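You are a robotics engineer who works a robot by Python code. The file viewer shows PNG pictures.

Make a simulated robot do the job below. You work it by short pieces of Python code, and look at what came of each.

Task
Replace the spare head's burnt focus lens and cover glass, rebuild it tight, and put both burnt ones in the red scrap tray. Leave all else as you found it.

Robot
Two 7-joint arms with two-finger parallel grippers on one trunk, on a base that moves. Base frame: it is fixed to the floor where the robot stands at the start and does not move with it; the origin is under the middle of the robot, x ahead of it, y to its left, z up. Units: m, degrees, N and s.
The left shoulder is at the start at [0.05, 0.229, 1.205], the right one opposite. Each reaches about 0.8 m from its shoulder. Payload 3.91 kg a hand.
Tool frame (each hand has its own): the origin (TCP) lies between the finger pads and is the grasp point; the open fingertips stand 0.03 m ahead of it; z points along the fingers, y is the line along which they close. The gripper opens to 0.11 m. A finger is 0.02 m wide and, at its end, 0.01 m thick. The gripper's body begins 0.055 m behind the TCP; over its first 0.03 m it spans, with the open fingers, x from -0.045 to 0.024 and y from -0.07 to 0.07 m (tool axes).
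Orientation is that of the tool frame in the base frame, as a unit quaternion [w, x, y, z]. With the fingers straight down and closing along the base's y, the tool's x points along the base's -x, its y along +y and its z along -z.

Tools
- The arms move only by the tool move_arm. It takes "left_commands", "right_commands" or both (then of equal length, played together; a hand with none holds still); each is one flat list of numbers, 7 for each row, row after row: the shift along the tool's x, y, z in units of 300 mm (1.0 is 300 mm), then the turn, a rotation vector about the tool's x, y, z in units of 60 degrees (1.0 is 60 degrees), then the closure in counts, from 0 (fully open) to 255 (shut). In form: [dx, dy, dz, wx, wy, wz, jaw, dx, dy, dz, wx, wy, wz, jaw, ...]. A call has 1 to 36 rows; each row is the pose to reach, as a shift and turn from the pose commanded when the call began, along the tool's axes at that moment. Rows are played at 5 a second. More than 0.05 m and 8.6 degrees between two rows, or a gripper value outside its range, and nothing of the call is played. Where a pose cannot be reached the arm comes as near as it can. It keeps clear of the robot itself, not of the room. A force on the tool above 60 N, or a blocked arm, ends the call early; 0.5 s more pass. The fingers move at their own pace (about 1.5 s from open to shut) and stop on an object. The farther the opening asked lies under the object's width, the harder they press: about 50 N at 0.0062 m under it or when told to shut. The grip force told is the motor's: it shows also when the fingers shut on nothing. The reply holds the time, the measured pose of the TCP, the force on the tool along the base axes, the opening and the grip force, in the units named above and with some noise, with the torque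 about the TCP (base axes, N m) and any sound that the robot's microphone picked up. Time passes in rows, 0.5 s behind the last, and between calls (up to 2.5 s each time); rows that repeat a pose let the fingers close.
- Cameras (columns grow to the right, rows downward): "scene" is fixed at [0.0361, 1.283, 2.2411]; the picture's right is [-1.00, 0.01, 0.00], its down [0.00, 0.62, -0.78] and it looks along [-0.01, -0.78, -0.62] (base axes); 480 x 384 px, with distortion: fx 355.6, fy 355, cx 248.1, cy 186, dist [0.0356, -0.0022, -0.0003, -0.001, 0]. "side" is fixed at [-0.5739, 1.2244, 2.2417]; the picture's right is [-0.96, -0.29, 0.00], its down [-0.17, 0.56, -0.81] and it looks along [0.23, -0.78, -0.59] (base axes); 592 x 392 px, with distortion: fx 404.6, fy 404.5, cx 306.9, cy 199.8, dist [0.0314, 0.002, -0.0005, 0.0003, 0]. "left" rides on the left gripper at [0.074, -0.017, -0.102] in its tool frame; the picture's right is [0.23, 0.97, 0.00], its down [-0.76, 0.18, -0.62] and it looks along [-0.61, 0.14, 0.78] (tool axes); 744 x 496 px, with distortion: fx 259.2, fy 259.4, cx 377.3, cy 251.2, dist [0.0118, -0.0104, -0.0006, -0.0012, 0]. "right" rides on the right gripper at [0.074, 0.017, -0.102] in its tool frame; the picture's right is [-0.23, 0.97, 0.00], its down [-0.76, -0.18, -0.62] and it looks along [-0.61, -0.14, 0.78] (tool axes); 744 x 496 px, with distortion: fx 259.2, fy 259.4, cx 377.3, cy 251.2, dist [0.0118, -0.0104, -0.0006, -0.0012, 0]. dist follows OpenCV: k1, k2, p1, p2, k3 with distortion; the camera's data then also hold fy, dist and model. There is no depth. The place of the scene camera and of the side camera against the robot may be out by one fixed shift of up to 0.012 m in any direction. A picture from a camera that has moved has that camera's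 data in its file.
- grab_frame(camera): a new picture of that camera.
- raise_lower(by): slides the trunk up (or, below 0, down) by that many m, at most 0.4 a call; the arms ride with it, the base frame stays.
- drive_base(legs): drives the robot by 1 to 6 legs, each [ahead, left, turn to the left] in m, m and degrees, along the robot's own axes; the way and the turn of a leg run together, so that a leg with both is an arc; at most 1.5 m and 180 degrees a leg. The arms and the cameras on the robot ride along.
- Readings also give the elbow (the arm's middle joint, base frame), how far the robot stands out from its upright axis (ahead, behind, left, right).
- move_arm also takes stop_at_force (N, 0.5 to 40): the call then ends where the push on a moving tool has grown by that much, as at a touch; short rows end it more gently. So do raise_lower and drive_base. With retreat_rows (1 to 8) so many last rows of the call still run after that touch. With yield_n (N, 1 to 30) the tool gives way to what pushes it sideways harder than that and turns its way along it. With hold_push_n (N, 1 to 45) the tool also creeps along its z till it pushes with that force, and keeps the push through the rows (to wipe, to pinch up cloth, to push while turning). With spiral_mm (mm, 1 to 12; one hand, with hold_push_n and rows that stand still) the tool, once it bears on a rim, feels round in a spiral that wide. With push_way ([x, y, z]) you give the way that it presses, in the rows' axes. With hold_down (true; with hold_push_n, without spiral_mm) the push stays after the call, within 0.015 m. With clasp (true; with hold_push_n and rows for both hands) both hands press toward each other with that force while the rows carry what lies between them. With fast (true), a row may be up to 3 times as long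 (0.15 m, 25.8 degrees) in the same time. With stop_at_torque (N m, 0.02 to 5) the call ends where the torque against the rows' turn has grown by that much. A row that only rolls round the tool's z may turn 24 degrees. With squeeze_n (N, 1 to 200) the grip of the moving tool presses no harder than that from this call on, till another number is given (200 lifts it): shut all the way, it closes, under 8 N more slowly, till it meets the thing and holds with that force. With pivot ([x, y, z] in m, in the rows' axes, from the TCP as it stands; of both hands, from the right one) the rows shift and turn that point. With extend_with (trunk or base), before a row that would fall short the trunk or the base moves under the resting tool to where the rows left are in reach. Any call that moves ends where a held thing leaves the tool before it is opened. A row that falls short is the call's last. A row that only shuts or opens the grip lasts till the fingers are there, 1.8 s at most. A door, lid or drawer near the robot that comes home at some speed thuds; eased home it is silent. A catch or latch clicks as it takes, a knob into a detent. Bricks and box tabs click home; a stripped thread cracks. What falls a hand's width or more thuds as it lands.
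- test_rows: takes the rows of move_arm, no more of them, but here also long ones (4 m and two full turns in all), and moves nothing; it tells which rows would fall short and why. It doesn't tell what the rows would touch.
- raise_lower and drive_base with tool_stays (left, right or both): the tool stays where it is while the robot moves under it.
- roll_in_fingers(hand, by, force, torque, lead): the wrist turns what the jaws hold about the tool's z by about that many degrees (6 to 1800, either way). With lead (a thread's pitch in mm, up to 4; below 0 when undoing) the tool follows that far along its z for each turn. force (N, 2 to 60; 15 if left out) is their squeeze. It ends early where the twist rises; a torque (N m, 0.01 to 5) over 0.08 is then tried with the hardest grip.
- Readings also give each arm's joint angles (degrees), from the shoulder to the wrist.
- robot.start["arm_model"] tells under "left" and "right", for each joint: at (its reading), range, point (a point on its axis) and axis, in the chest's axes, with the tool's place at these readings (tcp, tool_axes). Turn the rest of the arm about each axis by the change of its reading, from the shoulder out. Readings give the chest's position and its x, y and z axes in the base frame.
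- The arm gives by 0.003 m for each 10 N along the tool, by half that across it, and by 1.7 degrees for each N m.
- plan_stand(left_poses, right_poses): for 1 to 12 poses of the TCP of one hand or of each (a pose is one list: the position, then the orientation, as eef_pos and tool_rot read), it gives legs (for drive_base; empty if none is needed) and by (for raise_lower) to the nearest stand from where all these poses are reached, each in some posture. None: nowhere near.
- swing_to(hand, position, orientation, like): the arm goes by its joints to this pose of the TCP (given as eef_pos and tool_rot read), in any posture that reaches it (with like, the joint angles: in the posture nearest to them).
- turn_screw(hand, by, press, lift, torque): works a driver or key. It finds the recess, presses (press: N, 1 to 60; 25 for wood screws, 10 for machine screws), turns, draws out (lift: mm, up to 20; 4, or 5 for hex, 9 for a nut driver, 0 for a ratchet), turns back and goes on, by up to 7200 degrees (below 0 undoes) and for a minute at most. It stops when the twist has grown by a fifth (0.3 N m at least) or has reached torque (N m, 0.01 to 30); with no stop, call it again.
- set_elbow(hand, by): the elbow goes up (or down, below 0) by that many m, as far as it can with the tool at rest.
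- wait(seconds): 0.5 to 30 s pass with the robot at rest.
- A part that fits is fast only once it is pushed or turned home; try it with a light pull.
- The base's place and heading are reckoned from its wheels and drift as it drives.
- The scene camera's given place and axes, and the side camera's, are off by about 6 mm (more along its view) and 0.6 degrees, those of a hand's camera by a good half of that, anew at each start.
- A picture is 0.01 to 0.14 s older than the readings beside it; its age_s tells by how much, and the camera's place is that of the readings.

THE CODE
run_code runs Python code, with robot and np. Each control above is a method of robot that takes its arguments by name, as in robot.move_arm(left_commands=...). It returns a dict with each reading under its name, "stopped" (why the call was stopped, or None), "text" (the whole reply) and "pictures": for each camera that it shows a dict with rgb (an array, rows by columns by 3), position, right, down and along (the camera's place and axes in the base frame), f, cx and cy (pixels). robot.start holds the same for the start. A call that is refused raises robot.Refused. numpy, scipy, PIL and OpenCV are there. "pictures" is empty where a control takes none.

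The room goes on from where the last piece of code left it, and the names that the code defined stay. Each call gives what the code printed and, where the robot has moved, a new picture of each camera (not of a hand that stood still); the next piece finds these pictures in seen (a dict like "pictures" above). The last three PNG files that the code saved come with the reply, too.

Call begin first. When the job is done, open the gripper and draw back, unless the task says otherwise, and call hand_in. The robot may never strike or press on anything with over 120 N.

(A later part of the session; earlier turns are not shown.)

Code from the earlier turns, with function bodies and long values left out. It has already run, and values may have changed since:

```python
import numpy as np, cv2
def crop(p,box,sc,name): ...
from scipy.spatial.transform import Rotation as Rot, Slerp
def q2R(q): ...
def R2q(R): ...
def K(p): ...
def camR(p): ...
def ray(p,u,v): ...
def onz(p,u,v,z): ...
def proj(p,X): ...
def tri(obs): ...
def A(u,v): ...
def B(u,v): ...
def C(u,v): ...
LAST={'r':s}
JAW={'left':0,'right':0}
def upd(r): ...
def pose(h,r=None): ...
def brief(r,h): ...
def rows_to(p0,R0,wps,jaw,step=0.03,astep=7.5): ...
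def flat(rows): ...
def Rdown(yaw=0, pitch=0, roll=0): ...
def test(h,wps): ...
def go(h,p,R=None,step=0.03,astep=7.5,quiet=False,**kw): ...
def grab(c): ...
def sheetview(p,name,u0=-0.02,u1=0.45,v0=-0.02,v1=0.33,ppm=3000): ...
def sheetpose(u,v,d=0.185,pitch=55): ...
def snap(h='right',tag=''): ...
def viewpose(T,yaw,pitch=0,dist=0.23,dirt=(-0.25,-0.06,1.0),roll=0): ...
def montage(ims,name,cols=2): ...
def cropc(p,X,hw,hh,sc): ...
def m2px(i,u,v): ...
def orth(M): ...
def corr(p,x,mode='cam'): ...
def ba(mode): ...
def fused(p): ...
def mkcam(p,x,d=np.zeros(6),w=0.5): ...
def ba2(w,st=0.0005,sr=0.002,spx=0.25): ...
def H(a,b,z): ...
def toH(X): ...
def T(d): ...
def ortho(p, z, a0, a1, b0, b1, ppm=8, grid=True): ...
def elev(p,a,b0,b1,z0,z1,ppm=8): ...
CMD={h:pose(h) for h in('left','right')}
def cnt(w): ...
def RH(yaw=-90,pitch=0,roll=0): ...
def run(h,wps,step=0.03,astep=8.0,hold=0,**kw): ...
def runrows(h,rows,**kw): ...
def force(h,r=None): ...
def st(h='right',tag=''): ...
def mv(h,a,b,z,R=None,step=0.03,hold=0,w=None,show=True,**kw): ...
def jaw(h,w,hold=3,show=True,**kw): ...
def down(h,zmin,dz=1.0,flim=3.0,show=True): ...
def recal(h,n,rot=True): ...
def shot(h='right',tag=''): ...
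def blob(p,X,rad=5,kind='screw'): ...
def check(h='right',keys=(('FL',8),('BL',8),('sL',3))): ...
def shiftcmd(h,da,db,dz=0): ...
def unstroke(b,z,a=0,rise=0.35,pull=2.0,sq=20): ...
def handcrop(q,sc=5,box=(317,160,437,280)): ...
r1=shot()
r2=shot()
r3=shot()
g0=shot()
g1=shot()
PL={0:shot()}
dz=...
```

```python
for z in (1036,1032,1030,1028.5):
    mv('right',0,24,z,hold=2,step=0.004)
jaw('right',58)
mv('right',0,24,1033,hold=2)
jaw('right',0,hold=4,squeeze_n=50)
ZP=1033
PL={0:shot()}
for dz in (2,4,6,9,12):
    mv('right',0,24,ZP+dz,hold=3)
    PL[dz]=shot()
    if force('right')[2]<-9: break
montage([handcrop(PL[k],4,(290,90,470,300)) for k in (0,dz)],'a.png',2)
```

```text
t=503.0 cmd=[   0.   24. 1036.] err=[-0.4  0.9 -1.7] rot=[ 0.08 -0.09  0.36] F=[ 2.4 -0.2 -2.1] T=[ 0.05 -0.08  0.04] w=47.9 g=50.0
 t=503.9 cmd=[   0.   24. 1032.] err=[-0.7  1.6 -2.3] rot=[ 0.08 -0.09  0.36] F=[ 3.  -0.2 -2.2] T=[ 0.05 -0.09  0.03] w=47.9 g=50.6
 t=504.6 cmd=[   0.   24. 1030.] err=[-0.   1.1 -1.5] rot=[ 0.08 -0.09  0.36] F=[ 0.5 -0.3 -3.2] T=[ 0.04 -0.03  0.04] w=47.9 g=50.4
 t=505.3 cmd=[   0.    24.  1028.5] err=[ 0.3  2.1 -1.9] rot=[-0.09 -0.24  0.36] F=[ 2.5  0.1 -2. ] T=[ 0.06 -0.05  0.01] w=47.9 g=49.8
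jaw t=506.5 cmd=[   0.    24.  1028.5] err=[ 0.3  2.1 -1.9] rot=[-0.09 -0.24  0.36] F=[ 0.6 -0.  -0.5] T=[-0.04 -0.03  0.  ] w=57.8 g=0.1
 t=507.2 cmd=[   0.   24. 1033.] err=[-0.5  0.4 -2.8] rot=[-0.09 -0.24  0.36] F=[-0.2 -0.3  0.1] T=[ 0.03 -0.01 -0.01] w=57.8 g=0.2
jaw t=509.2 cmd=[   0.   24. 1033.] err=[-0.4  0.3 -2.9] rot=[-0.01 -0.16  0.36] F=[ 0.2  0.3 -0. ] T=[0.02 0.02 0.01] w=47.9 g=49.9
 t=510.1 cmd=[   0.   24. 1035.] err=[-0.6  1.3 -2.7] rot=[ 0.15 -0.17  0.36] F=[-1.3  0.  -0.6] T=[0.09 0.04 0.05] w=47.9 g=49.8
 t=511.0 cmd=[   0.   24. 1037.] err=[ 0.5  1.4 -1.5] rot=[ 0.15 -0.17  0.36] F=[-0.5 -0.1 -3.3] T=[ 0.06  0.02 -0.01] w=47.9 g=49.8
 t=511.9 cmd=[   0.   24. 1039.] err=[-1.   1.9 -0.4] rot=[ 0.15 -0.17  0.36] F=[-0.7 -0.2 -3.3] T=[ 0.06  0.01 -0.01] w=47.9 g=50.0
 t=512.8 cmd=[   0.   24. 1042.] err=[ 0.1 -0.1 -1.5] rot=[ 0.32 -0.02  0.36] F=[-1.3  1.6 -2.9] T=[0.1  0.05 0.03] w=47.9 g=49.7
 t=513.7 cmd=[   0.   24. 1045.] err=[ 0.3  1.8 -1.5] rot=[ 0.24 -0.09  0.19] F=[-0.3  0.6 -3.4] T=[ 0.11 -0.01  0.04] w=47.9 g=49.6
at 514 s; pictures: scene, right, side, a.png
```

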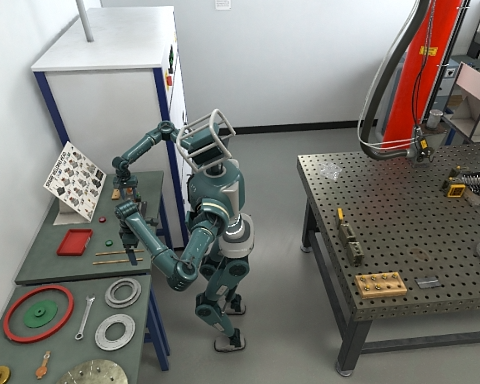

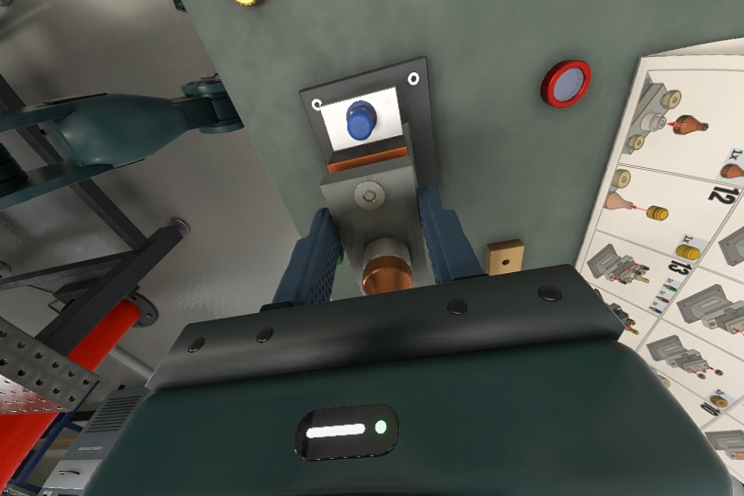

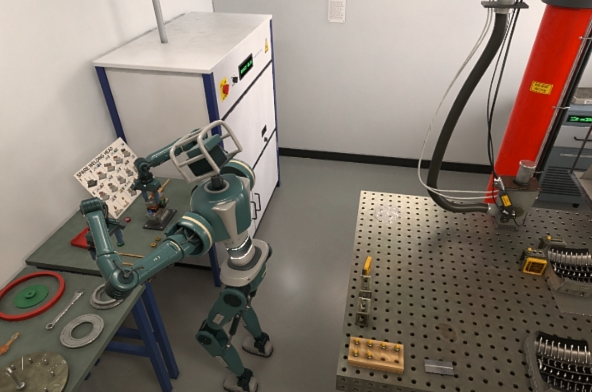

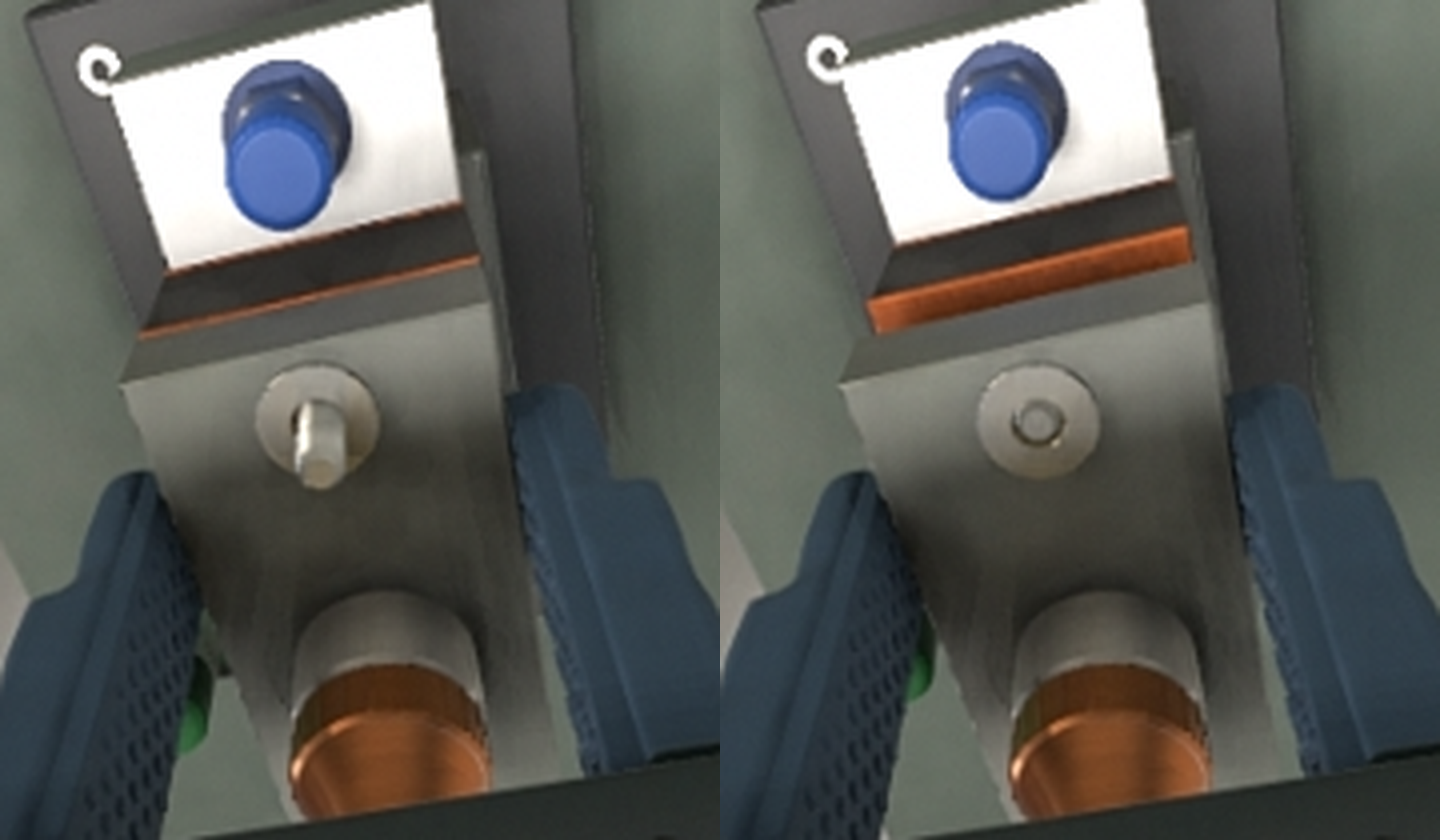

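```python
for dz in (15,18,21,24,27,29,31,33,36,40,50):
    mv('right',0,24,ZP+dz,hold=3,step=0.004)
    PL[dz]=shot()
    if force('right')[2]<-8: break
montage([handcrop(PL[k],3.3,(290,70,470,300)) for k in (27,33,dz)],'a.png',3)
```

```text
t=514.6 cmd=[   0.   24. 1048.] err=[-0.   0.8 -0.9] rot=[ 0.15 -0.17  0.19] F=[ 0.1 -0.2 -2.9] T=[ 0.09 -0.02 -0.01] w=47.9 g=50.3
 t=515.5 cmd=[   0.   24. 1051.] err=[-0.8  0.6 -1.9] rot=[ 0.24 -0.09  0.19] F=[-0.   0.1 -3.1] T=[ 0.06  0.02 -0.01] w=47.9 g=49.6
 t=517.0 cmd=[   0.   24. 1054.] err=[-0.6  1.5 -1.4] rot=[ 0.15 -0.17  0.36] F=[ 0.1  0.1 -3. ] T=[0.06 0.   0.01] w=47.9 g=50.3
 t=517.9 cmd=[   0.   24. 1057.] err=[-1.   0.8 -0.6] rot=[ 0.24 -0.09  0.19] F=[ 0.   0.1 -3. ] T=[ 0.04 -0.   -0.01] w=47.9 g=50.0
 t=518.8 cmd=[   0.   24. 1060.] err=[ 0.5  1.1 -1.7] rot=[ 0.24 -0.09  0.19] F=[ 0.1  0.7 -2.9] T=[ 0.1   0.02 -0.03] w=47.9 g=50.0
 t=519.7 cmd=[   0.   24. 1062.] err=[-0.1  1.6 -1.4] rot=[ 0.15 -0.17  0.19] F=[ 0.3 -0.2 -3.1] T=[ 0.07 -0.02 -0.02] w=47.9 g=50.0
 t=520.6 cmd=[   0.   24. 1064.] err=[ 0.3  1.1 -0.9] rot=[ 0.15 -0.17  0.19] F=[ 0.1 -0.2 -3.1] T=[0.06 0.   0.  ] w=47.9 g=49.7
 t=521.5 cmd=[   0.   24. 1066.] err=[-0.9  1.2 -0.9] rot=[ 0.24 -0.09  0.19] F=[-0.  -0.3 -3.1] T=[ 0.09 -0.03  0.03] w=47.9 g=49.7
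 t=522.4 cmd=[   0.   24. 1069.] err=[-0.5  2.3 -1.5] rot=[ 0.24 -0.09  0.19] F=[-0.2 -0.2 -2.9] T=[0.08 0.01 0.  ] w=47.9 g=50.0
 t=523.5 cmd=[   0.   24. 1073.] err=[-1.7  0.8 -2.3] rot=[ 0.24 -0.09  0.36] F=[ 0.  -0.1 -2.8] T=[ 0.07 -0.03 -0.03] w=47.9 g=49.9
 t=524.8 cmd=[   0.   24. 1083.] err=[-0.1  1.  -2.1] rot=[ 0.15 -0.17  0.19] F=[-0.3 -0.  -3. ] T=[0.07 0.06 0.01] w=47.9 g=49.9
at 525 s; pictures: scene, right, side, a.png
```

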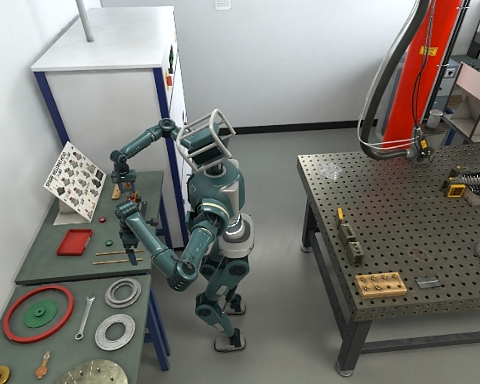

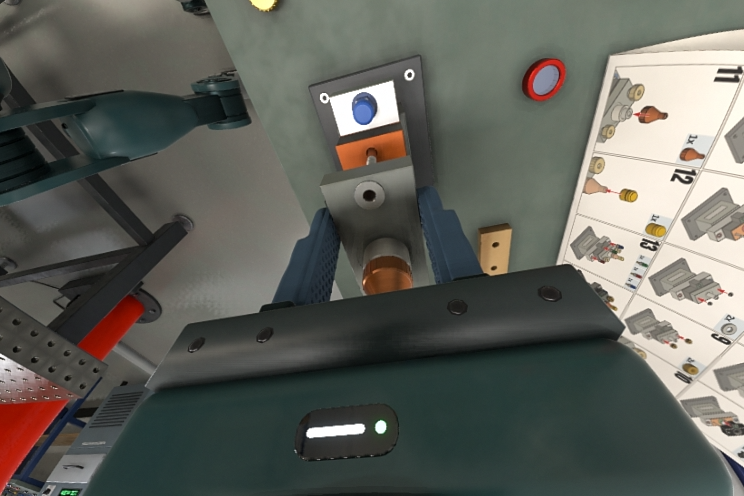

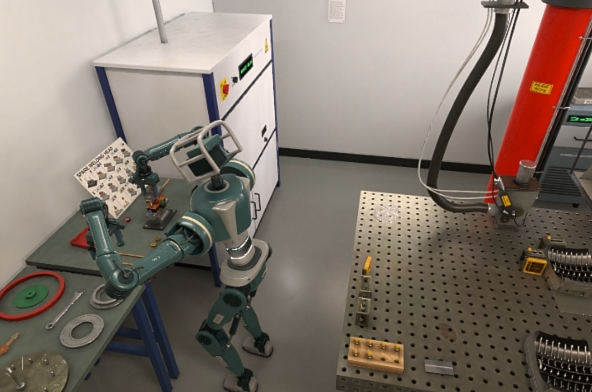

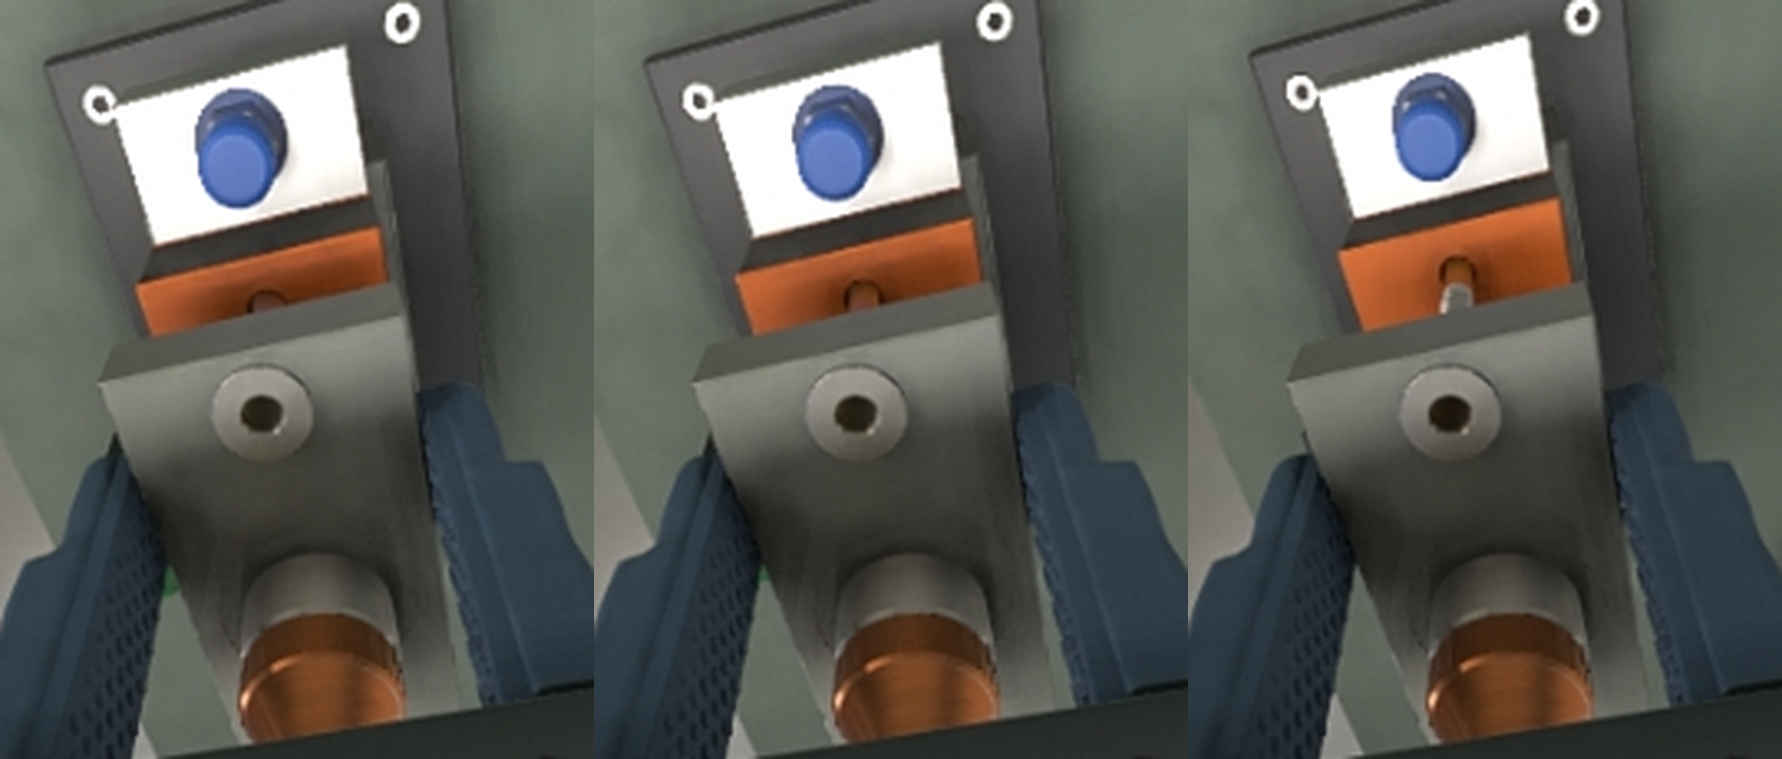

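```python
def smooth(h,a,b,z,R=None,vmax=0.012,hold=2,show=True):
    p0,R0=CMD[h];R=R0 if R is None else R;p1=H(a,b,z);rv=Rot.from_matrix(R0.T@R).as_rotvec(degrees=True)
    n=max(4,int(np.ceil(1.57*max(np.linalg.norm(p1-p0)/vmax,np.linalg.norm(rv)/7))));n=min(n,36-hold)
    rows=[list(R0.T@(p1-p0)*f/0.3)+list(rv*f/60)+[JAW[h]] for f in (1-np.cos(np.pi*np.arange(1,n+1)/n))/2]
    r=runrows(h,rows+[rows[-1]]*hold)
    if show: st(h)
    if r.get('bad'): raise RuntimeError('stopped')
smooth('right',0,24,1100)
smooth('right',0,-25,1100)
q=shot();handcrop(q,4,(280,10,480,300)).save('a.png')
```

```text
t=526.1 cmd=[   0.   24. 1100.] err=[-0.4  1.7 -0.3] rot=[ 0.24 -0.09  0.19] F=[ 0.2  0.2 -3. ] T=[ 0.05  0.   -0.02] w=47.9 g=50.1
 t=528.1 cmd=[  -0.  -25. 1100.] err=[-1.2  1.  -1.4] rot=[-0.16  0.01  0.19] F=[-0.1 -0.3 -3. ] T=[ 0.1 -0.   0. ] w=47.9 g=49.6
at 528 s; pictures: scene, right, side, a.png
```

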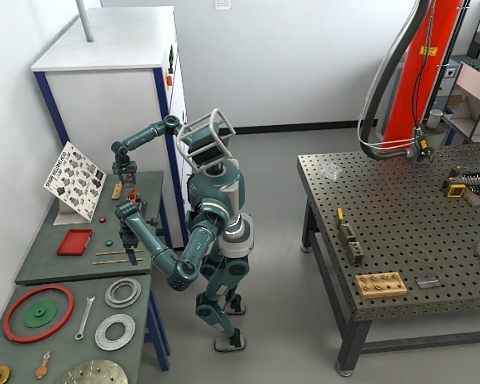

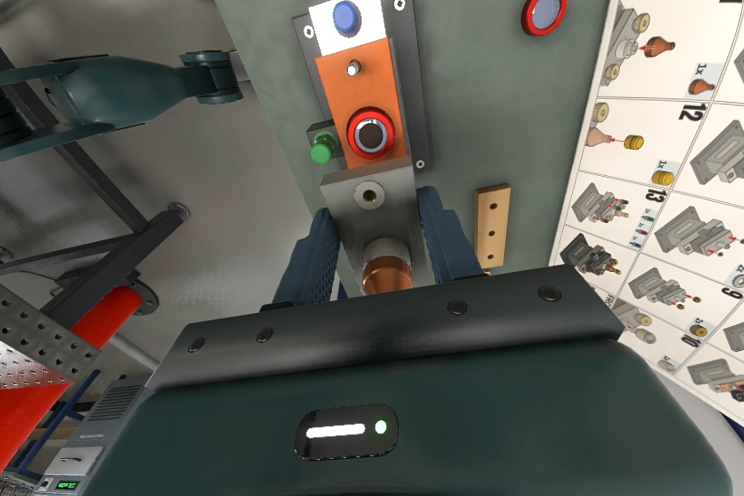

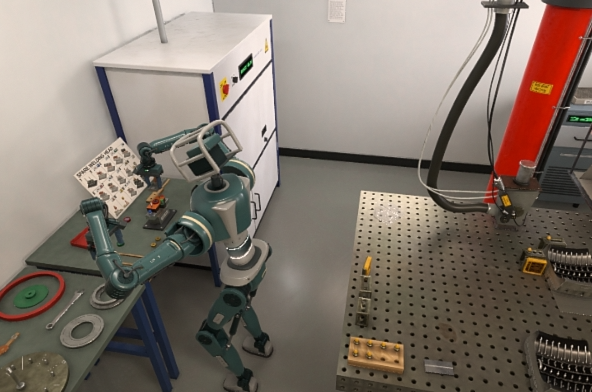

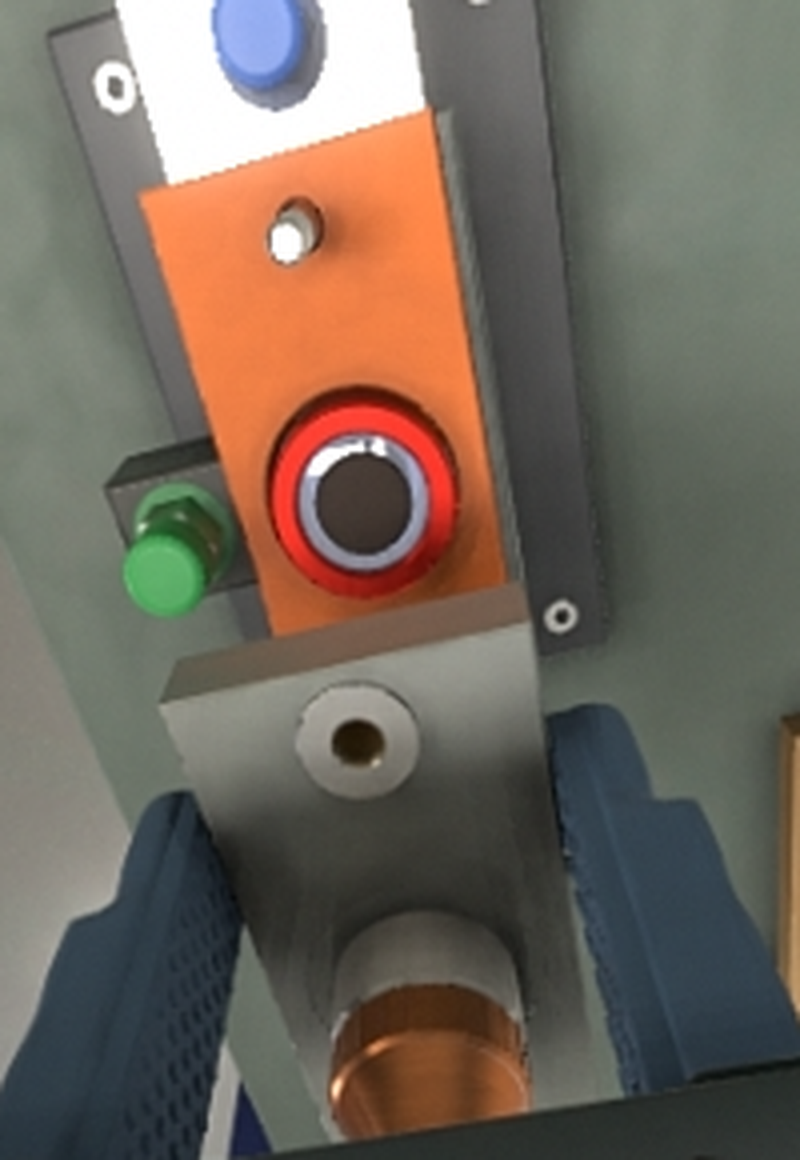

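```python
smooth('right',100,333,1100,vmax=0.02)
smooth('right',100,333,938,vmax=0.015)
assert down('right',920,dz=1.5,flim=2.5)
q=shot();handcrop(q,4,(280,70,480,300)).save('a.png')
```

```text
RESYNC
t=533.0 right p=[0.7086 0.1023 1.0991] z=[ 0.007  0.002 -1.   ] yaw=-83.5 F=[0.0, 0.1, -4.0] T=[0.1, 0.02, 0.02] w=0.0479 g=49.8 stop=None
   >> right hand out of reach, approached as far as the arm can: row 22 (row 22: joint 2 at its end (1 is at the shoulder); short by 0.009 m and 0.0 degrees)
   >> right joints allow a turn about the tool's z of: [220.0, -120.0]
 t=533.0 cmd=[  78.9  265.3 1099.1] err=[0. 0. 0.] rot=[0. 0. 0.] F=[ 0.   0.1 -4. ] T=[0.1  0.01 0.02] w=47.9 g=49.8
Traceback (most recent call last):
  File "code39", line 2, in <module>
    smooth('right',100,333,1100,vmax=0.02)
    ~~~~~~^^^^^^^^^^^^^^^^^^^^^^^^^^^^^^^^
  File "code38", line 8, in smooth
    if r.get('bad'): raise RuntimeError('stopped')
                     ^^^^^^^^^^^^^^^^^^^^^^^^^^^^^
RuntimeError: stopped
at 533 s; pictures: scene, right, side
```

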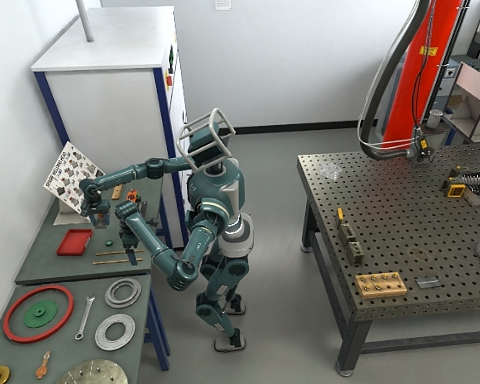

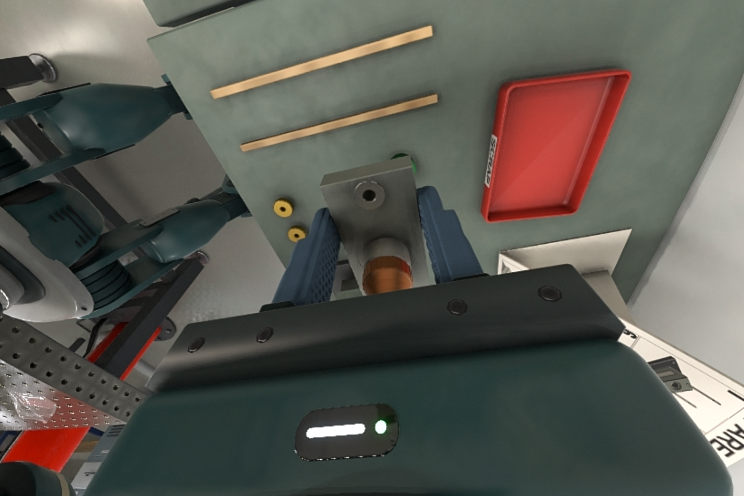

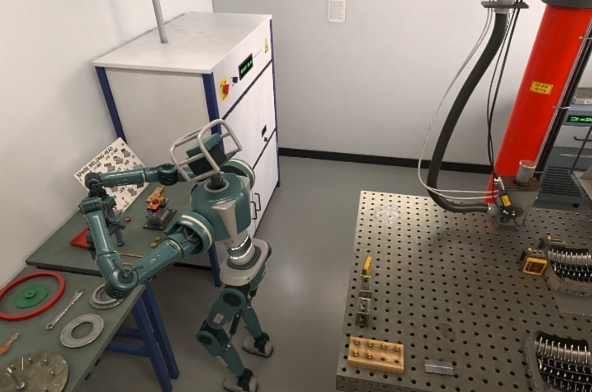

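```python
print(LAST['r']['right_joint angles'],LAST['r']['right_elbow'])
def tst(h,pts):
    p0,R0=CMD[h]; rows=rows_to(p0,R0,[(H(*p[:3]),RH(*p[3:])) for p in pts],JAW[h],step=0.05,astep=20)
    r=robot.test_rows(**{h+'_commands':flat(rows)}); print(pts[-1],r['text'])
tst('right',[(60,250,1050,-90),(60,333,960,-90),(60,333,925,-90)])
tst('right',[(0,250,1050,-90),(-40,333,960,-90),(-40,333,925,-90)])
tst('right',[(30,200,1080,-90),(20,190,915,-90)])
tst('right',[(0,0,1100,-90),(0,-190,1100,-90),(0,-190,915,-90)])
tst('right',[(100,150,1100,-90),(260,200,1000,-90),(260,200,915,-90)])
tst('right',[(100,150,1100,-40),(260,200,1000,-40),(260,200,915,-40)])
```

```text
[98.9, -23.4, -87.6, 19.1, -86.5, 97.0, -53.3] [0.4749, -0.0886, 1.2476]
(60, 333, 925, -90) right hand would fall short: row 4, 5, 6 (row 4: joint 2 at its end (1 is at the shoulder); short by 0.011 m and 0.0 degrees; no clear posture reaches the last pose from here; it does with the base 0.1 m ahead and 0.0 to the left; it does with the tool turned by [23.0, -19.0, 0.0] degrees about the base axes; with extend_with the robot looks for a place from which the rows are in reach)
(-40, 333, 925, -90) every row is in reach
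(20, 190, 915, -90) every row is in reach
(0, -190, 915, -90) every row is in reach
(260, 200, 915, -90) right hand would fall short: row 4, 5, 6, 7, 8, 9 (row 4: the arm is stretched; short by 0.019 m and 0.0 degrees; no clear posture reaches the last pose from here; it does with the base 0.3 m ahead and 0.0 to the left; with extend_with the robot looks for a place from which the rows are in reach)
(260, 200, 915, -40) right hand would fall short: row 4, 5, 6, 7, 8, 9 (row 4: the arm is stretched; short by 0.02 m and 0.0 degrees; no clear posture reaches the last pose from here; it does with the base 0.3 m ahead and 0.0 to the left; with extend_with the robot looks for a place from which the rows are in reach)
at 533 s; pictures: scene, side
```

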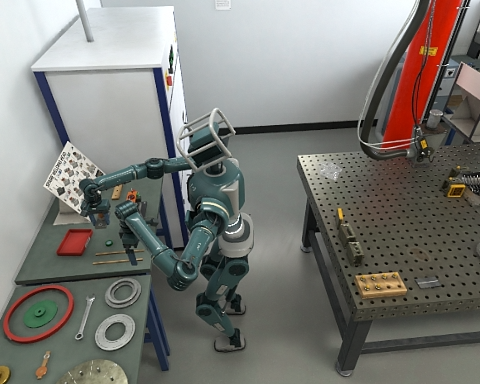

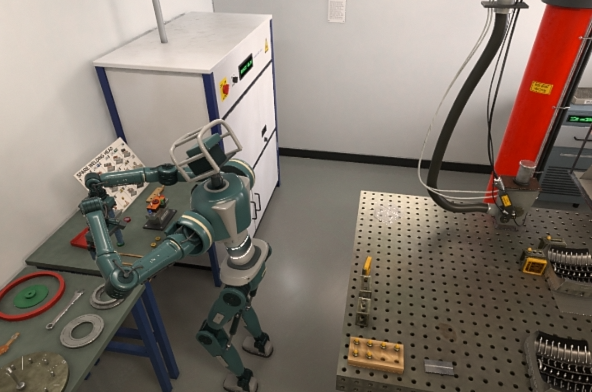

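```python
smooth('right',0,100,1110,RH(-90),vmax=0.015)
smooth('right',0,-205,1110,vmax=0.016); print(LAST['r']['right_elbow'],LAST['r']['right_joint angles'])
smooth('right',0,-205,1000,vmax=0.015); print(LAST['r']['right_elbow'])
```

```text
t=537.4 cmd=[   0.  100. 1110.] err=[-1.4  1.8  0.1] rot=[ 0.16 -0.01 -0.13] F=[-0.5 -0.2 -3.4] T=[ 0.04  0.04 -0.02] w=47.9 g=49.8
 t=543.9 cmd=[  -0. -205. 1110.] err=[-1.5  2.1 -1.6] rot=[ 0.16 -0.01 -0.13] F=[-0.4 -0.1 -2.8] T=[ 0.09  0.01 -0.01] w=47.9 g=49.5
[0.3989, -0.4686, 1.2396] [99.4, 54.1, -87.3, 76.3, -87.0, 101.3, -73.1]
 t=546.8 cmd=[  -0. -205. 1000.] err=[-3.7  1.4 -2.3] rot=[ 0.16 -0.01 -0.13] F=[ 0.2  0.5 -3. ] T=[ 0.07 -0.02  0.02] w=47.9 g=49.9
[0.3956, -0.471, 1.1993]
at 547 s; pictures: scene, right, side
```

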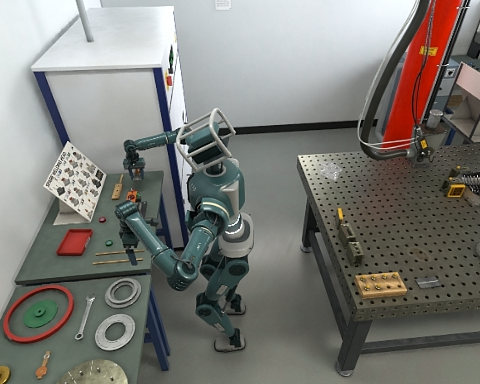

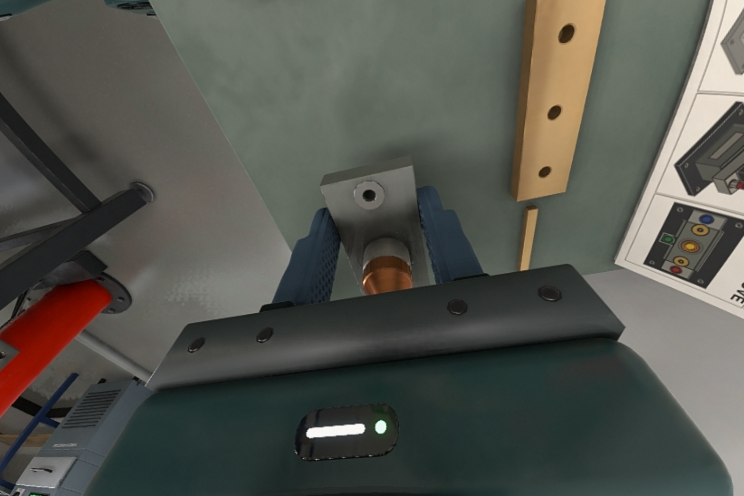

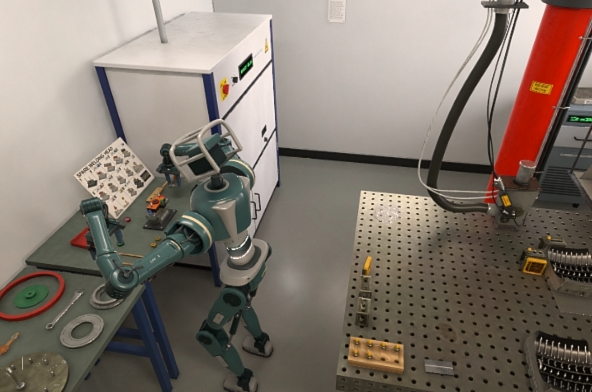

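```python
smooth('right',0,-205,940,vmax=0.008,stop_at_force=6) if False else None
smooth('right',0,-205,955,vmax=0.008)
assert not down('right',924,dz=5,flim=2)
assert down('right',910,dz=1.0,flim=2.5)
q=shot();handcrop(q,4,(280,70,480,300)).save('a.png')
```

```text
t=549.1 cmd=[  -0. -205.  955.] err=[-1.8  1.5 -1.2] rot=[ 0.16 -0.01 -0.13] F=[ 0.1 -0.4 -2.9] T=[0.06 0.01 0.01] w=47.9 g=49.6
 t=550.0 cmd=[  -0. -205.  950.] err=[-1.6  2.2 -1.5] rot=[ 0.16 -0.01 -0.13] F=[-0.2 -0.  -3. ] T=[ 0.03 -0.    0.  ] w=47.9 g=49.4
 t=550.9 cmd=[  -0. -205.  945.] err=[-2.1  3.  -1.7] rot=[ 0.16 -0.01 -0.13] F=[-0.2  0.1 -3.1] T=[ 0.08  0.01 -0.02] w=47.9 g=49.5
 t=551.8 cmd=[  -0. -205.  940.] err=[-3.1  1.7 -2.6] rot=[ 0.16 -0.01 -0.13] F=[-0.1 -0.1 -3.3] T=[ 0.06 -0.02  0.01] w=47.9 g=50.3
 t=552.7 cmd=[  -0. -205.  935.] err=[-2.   2.  -1.3] rot=[ 0.16 -0.01 -0.13] F=[ 0.4  0.2 -2.9] T=[ 0.11 -0.01  0.02] w=47.9 g=49.9
 t=553.6 cmd=[  -0. -205.  930.] err=[-2.3  1.1 -1. ] rot=[ 0.16 -0.01 -0.13] F=[ 0.1 -0.2 -2.8] T=[ 0.09  0.02 -0.02] w=47.9 g=50.2
 t=554.5 cmd=[  -0. -205.  925.] err=[-2.4  1.4 -0.7] rot=[ 0.16 -0.01 -0.13] F=[ 0.1 -0.1 -2.9] T=[ 0.08 -0.03  0.01] w=47.9 g=49.7
 t=555.4 cmd=[  -0. -205.  924.] err=[-2.3  0.6 -2.4] rot=[ 0.16 -0.01 -0.13] F=[-0.   0.  -3.1] T=[0.07 0.01 0.02] w=47.9 g=50.3
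 t=556.3 cmd=[  -0. -205.  923.] err=[-2.2  0.6 -1.3] rot=[ 0.16 -0.01 -0.13] F=[ 0.1 -0.2 -3.1] T=[0.12 0.01 0.  ] w=47.9 g=50.3
 t=557.2 cmd=[  -0. -205.  922.] err=[-2.5  1.6 -2.3] rot=[ 0.16 -0.01 -0.13] F=[ 0.2  0.2 -3.2] T=[ 0.05  0.02 -0.01] w=47.9 g=49.7
 t=558.1 cmd=[  -0. -205.  921.] err=[-2.3  2.  -0.7] rot=[ 0.16 -0.01 -0.13] F=[-0.   0.3 -3.2] T=[0.09 0.   0.02] w=47.9 g=49.8
 t=559.0 cmd=[  -0. -205.  920.] err=[-3.3  1.5 -1.3] rot=[ 0.16 -0.01 -0.13] F=[ 0.3  0.1 -2.8] T=[ 0.06  0.   -0.04] w=47.9 g=49.9
 t=559.9 cmd=[  -0. -205.  919.] err=[-2.6  1.9 -0.5] rot=[ 0.16 -0.01 -0.13] F=[-0.2 -0.  -3.3] T=[ 0.08  0.03 -0.02] w=47.9 g=50.2
 t=560.8 cmd=[  -0. -205.  918.] err=[-2.8  1.3 -2.5] rot=[ 0.16 -0.01 -0.13] F=[-0.1 -0.1 -3.2] T=[ 0.08 -0.01  0.01] w=47.9 g=49.9
 t=561.7 cmd=[  -0. -205.  917.] err=[-2.   1.7 -2.1] rot=[ 0.16 -0.01 -0.13] F=[-0.2 -0.2 -3.1] T=[ 0.07 -0.05  0.  ] w=47.9 g=50.3
 t=562.6 cmd=[  -0. -205.  916.] err=[-2.2  1.1 -0.5] rot=[ 0.08 -0.09 -0.13] F=[ 0.1  0.1 -1.8] T=[ 0.09 -0.01  0.  ] w=47.9 g=50.1
 t=563.5 cmd=[  -0. -205.  915.] err=[-2.1  1.1  0.5] rot=[ 0.08 -0.09 -0.13] F=[-0.3 -0.  -0.4] T=[-0.11 -0.03  0.01] w=47.9 g=50.0
at 564 s; pictures: scene, right, side, a.png
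```

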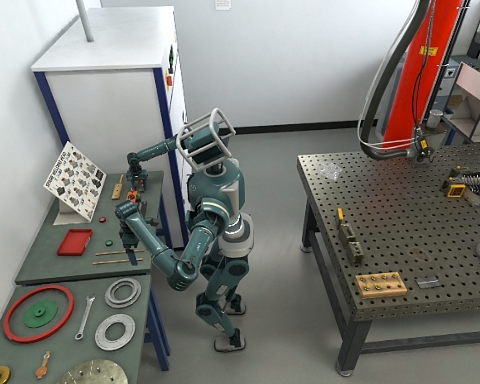

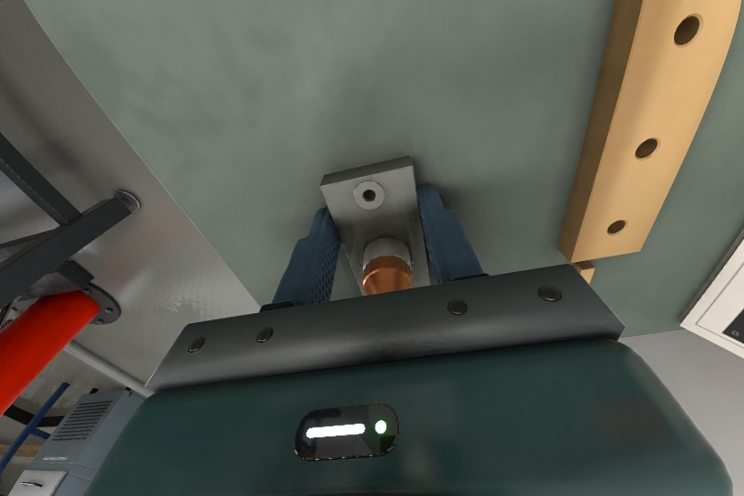

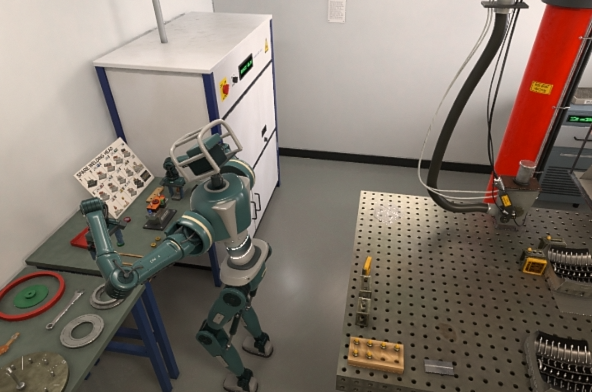

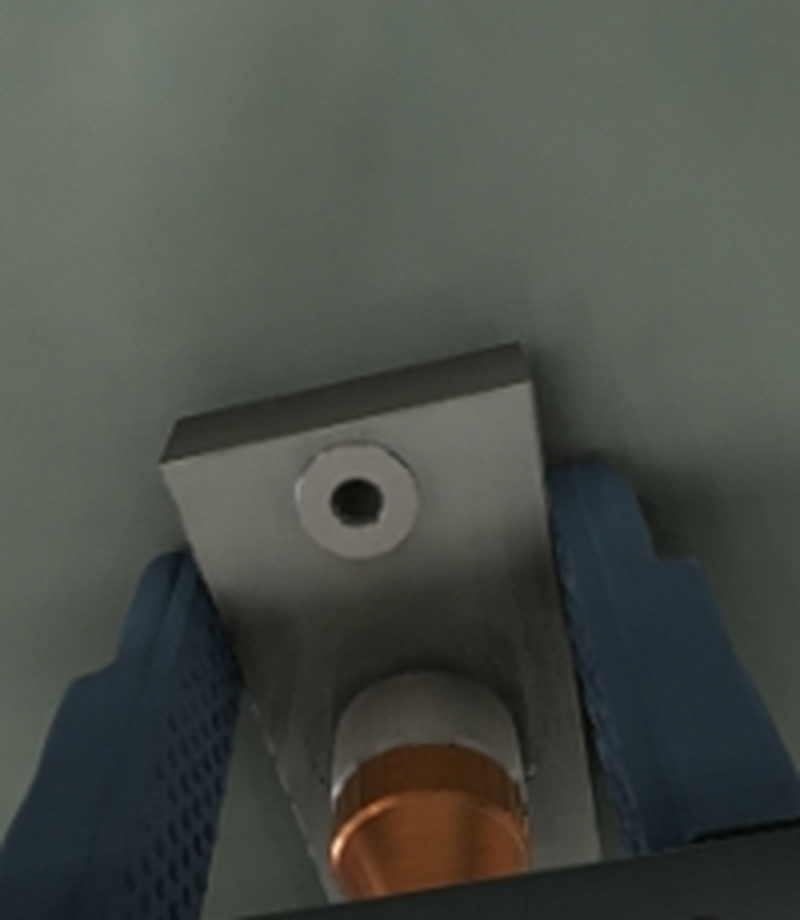

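```python
mv('right',0,-205,914.5,hold=3)
PLrest=shot()
jaw('right',52);jaw('right',62)
PLopen=shot()
mv('right',0,-205,1000,step=0.012)
mv('right',0,-270,1010,hold=2); q1=shot()
mv('right',0,-200,1100)
mv('right',0,-40,1100)
mv('right',0,-25,1075,hold=2); q2=shot()
ortho(q1,897,-35,35,-290,-170,10).save('a.png')
ortho(q2,996,-50,35,-70,80,9).save('b.png')
```

```text
t=564.4 cmd=[  -0.  -205.   914.5] err=[-1.4  3.2 -0.6] rot=[-0.09 -0.08 -0.29] F=[-0.4 -2.   2.2] T=[ 0.1  -0.04 -0.01] w=47.9 g=49.7
jaw t=566.0 cmd=[  -0.  -205.   914.5] err=[-1.4  3.4 -0.6] rot=[ 0.    0.   -0.13] F=[-0.   0.2 -0.4] T=[ 0.02 -0.    0.01] w=51.8 g=0.1
jaw t=567.2 cmd=[  -0.  -205.   914.5] err=[-1.4  3.5 -0.6] rot=[ 0.    0.   -0.13] F=[-0.   0.1 -0.1] T=[ 0.03 -0.   -0.02] w=61.7 g=0.2
 t=569.3 cmd=[  -0. -205. 1000.] err=[-2.3  2.9 -1.6] rot=[ 0.16 -0.01 -0.13] F=[ 0.3  1.2 -0.3] T=[ 0.01 -0.01 -0.01] w=61.7 g=0.2
 t=570.5 cmd=[  -0. -270. 1010.] err=[-2.2  3.6 -2.3] rot=[ 0.16 -0.01 -0.13] F=[-0.1 -0.6  0.2] T=[-0.04 -0.02  0.  ] w=61.7 g=0.1
 t=571.7 cmd=[   0. -200. 1100.] err=[-0.6  2.4 -0.5] rot=[ 0.    0.   -0.13] F=[ 0.9 -1.1 -0.4] T=[-0.03  0.04  0.  ] w=61.7 g=0.0
 t=573.3 cmd=[   0.  -40. 1100.] err=[ 0.   2.6 -1.2] rot=[ 0.    0.   -0.13] F=[0.8 1.  0. ] T=[-0.02 -0.02 -0.01] w=61.7 g=0.0
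 t=573.9 cmd=[  -0.  -25. 1075.] err=[-1.   1.6 -2.2] rot=[ 0.    0.   -0.13] F=[ 0.4  0.2 -0.5] T=[-0.01  0.03 -0.01] w=61.7 g=0.0
at 574 s; pictures: scene, right, side, a.png, b.png
```

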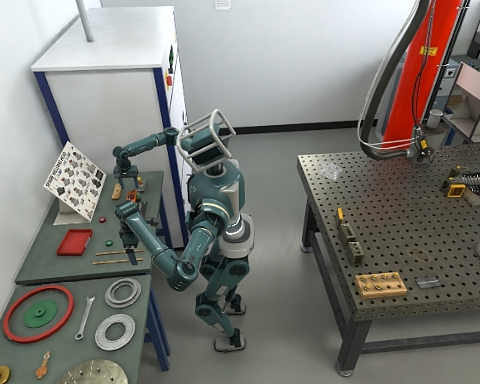

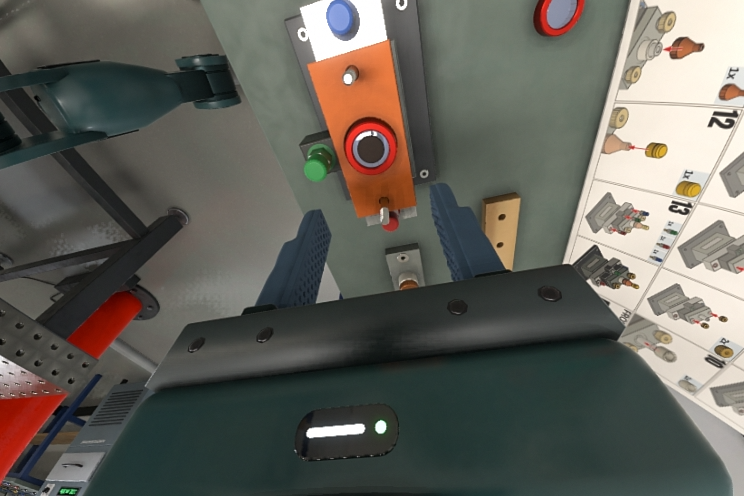

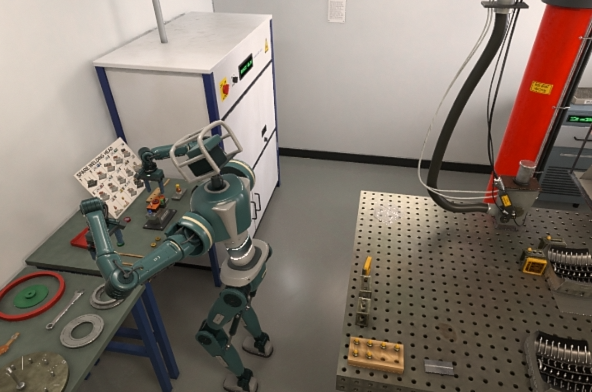

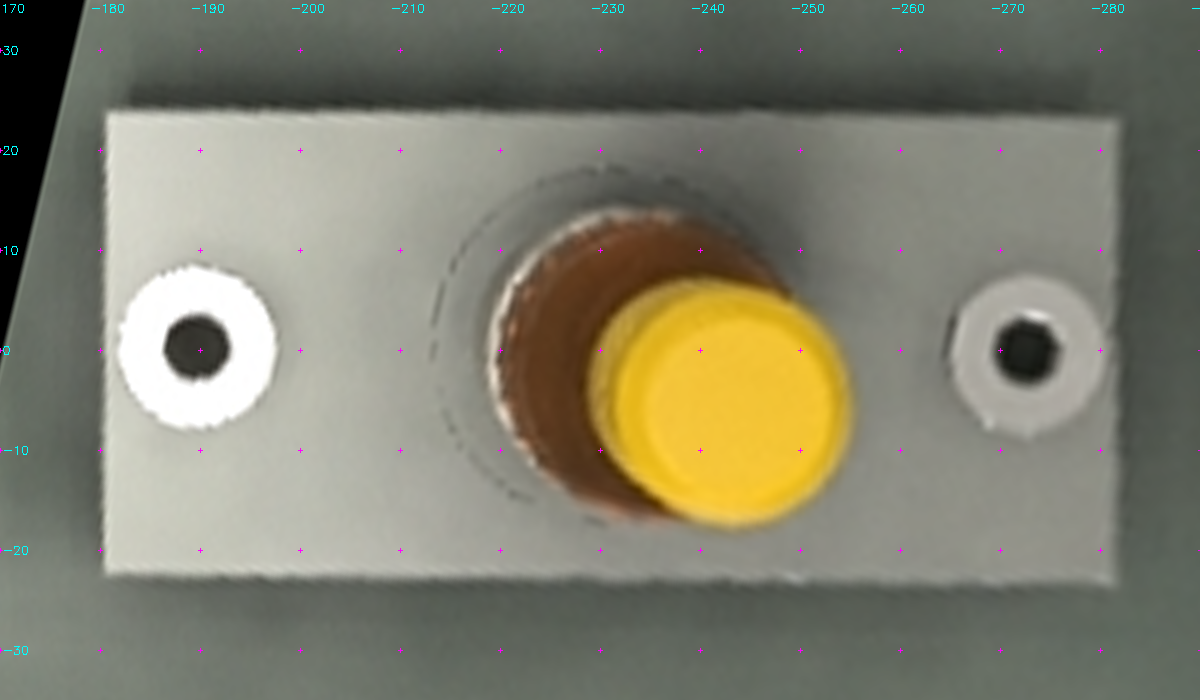

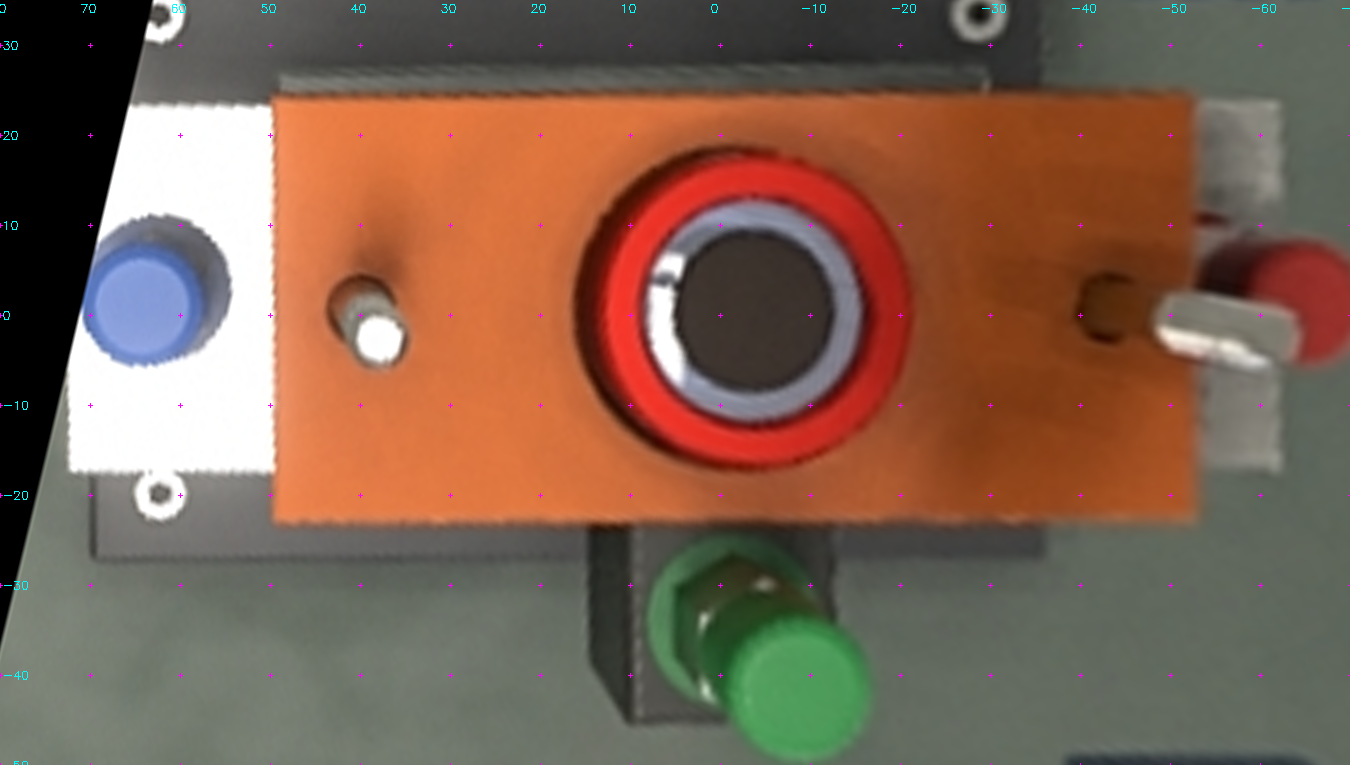

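```python
shiftcmd('right',-0.7,1.5,-1.2); PLpose=(-0.7,-203.5,913.3)
mv('right',0,27,1075,w=60)
mv('right',0,27,1035,step=0.01,hold=2); g0=shot()
assert not down('right',1007,dz=4,flim=2)
g1=shot()
montage([ortho(g0,996,-50,40,-30,90,7),ortho(g1,996,-50,40,-30,90,7)],'a.png',2)
```

```text
t=574.9 cmd=[  -0.   27. 1075.] err=[ 0.   1.2 -1.7] rot=[ 0.    0.   -0.29] F=[-0.  -0.3  0.2] T=[-0.01 -0.02  0.02] w=59.5 g=0.2
 t=576.4 cmd=[  -0.   27. 1035.] err=[-0.4 -0.1  0.6] rot=[ 0.16 -0.01 -0.29] F=[-0.4 -0.2 -0.2] T=[-0.02  0.    0.05] w=59.5 g=0.0
 t=577.3 cmd=[  -0.   27. 1031.] err=[-0.5  0.4 -0.9] rot=[ 0.09  0.08 -0.29] F=[ 0.2 -0.2 -0.2] T=[ 0.02  0.04 -0.01] w=59.5 g=0.0
 t=578.2 cmd=[  -0.   27. 1027.] err=[-1.4  1.1 -0.2] rot=[ 0.16 -0.01 -0.29] F=[ 0.   0.2 -0. ] T=[-0.03  0.04 -0.01] w=59.5 g=0.0
 t=579.1 cmd=[  -0.   27. 1023.] err=[0.3 0.3 0.6] rot=[ 0.16 -0.01 -0.22] F=[ 0.   0.  -0.1] T=[ 0.    0.04 -0.02] w=59.5 g=0.0
 t=580.0 cmd=[  -0.   27. 1019.] err=[-0.7  0.1  0.7] rot=[ 0.16 -0.01 -0.22] F=[ 0.  -0.1 -0.2] T=[ 0.    0.02 -0.02] w=59.5 g=0.1
 t=580.9 cmd=[  -0.   27. 1015.] err=[0.6 0.9 0.3] rot=[ 0.16 -0.01 -0.22] F=[ 0.2  0.  -0.4] T=[ 0.01 -0.    0.03] w=59.5 g=0.1
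 t=581.8 cmd=[  -0.   27. 1011.] err=[-0.8 -0.4  0.7] rot=[ 0.16 -0.01 -0.22] F=[-0.3 -0.3  0. ] T=[-0.03  0.   -0.01] w=59.5 g=0.0
 t=582.7 cmd=[  -0.   27. 1007.] err=[-0.9 -0.9  1.1] rot=[ 0.16 -0.01 -0.22] F=[-0.1  0.2 -0.1] T=[-0.01 -0.01  0.  ] w=59.5 g=0.1
at 583 s; pictures: scene, right, side, a.png
```

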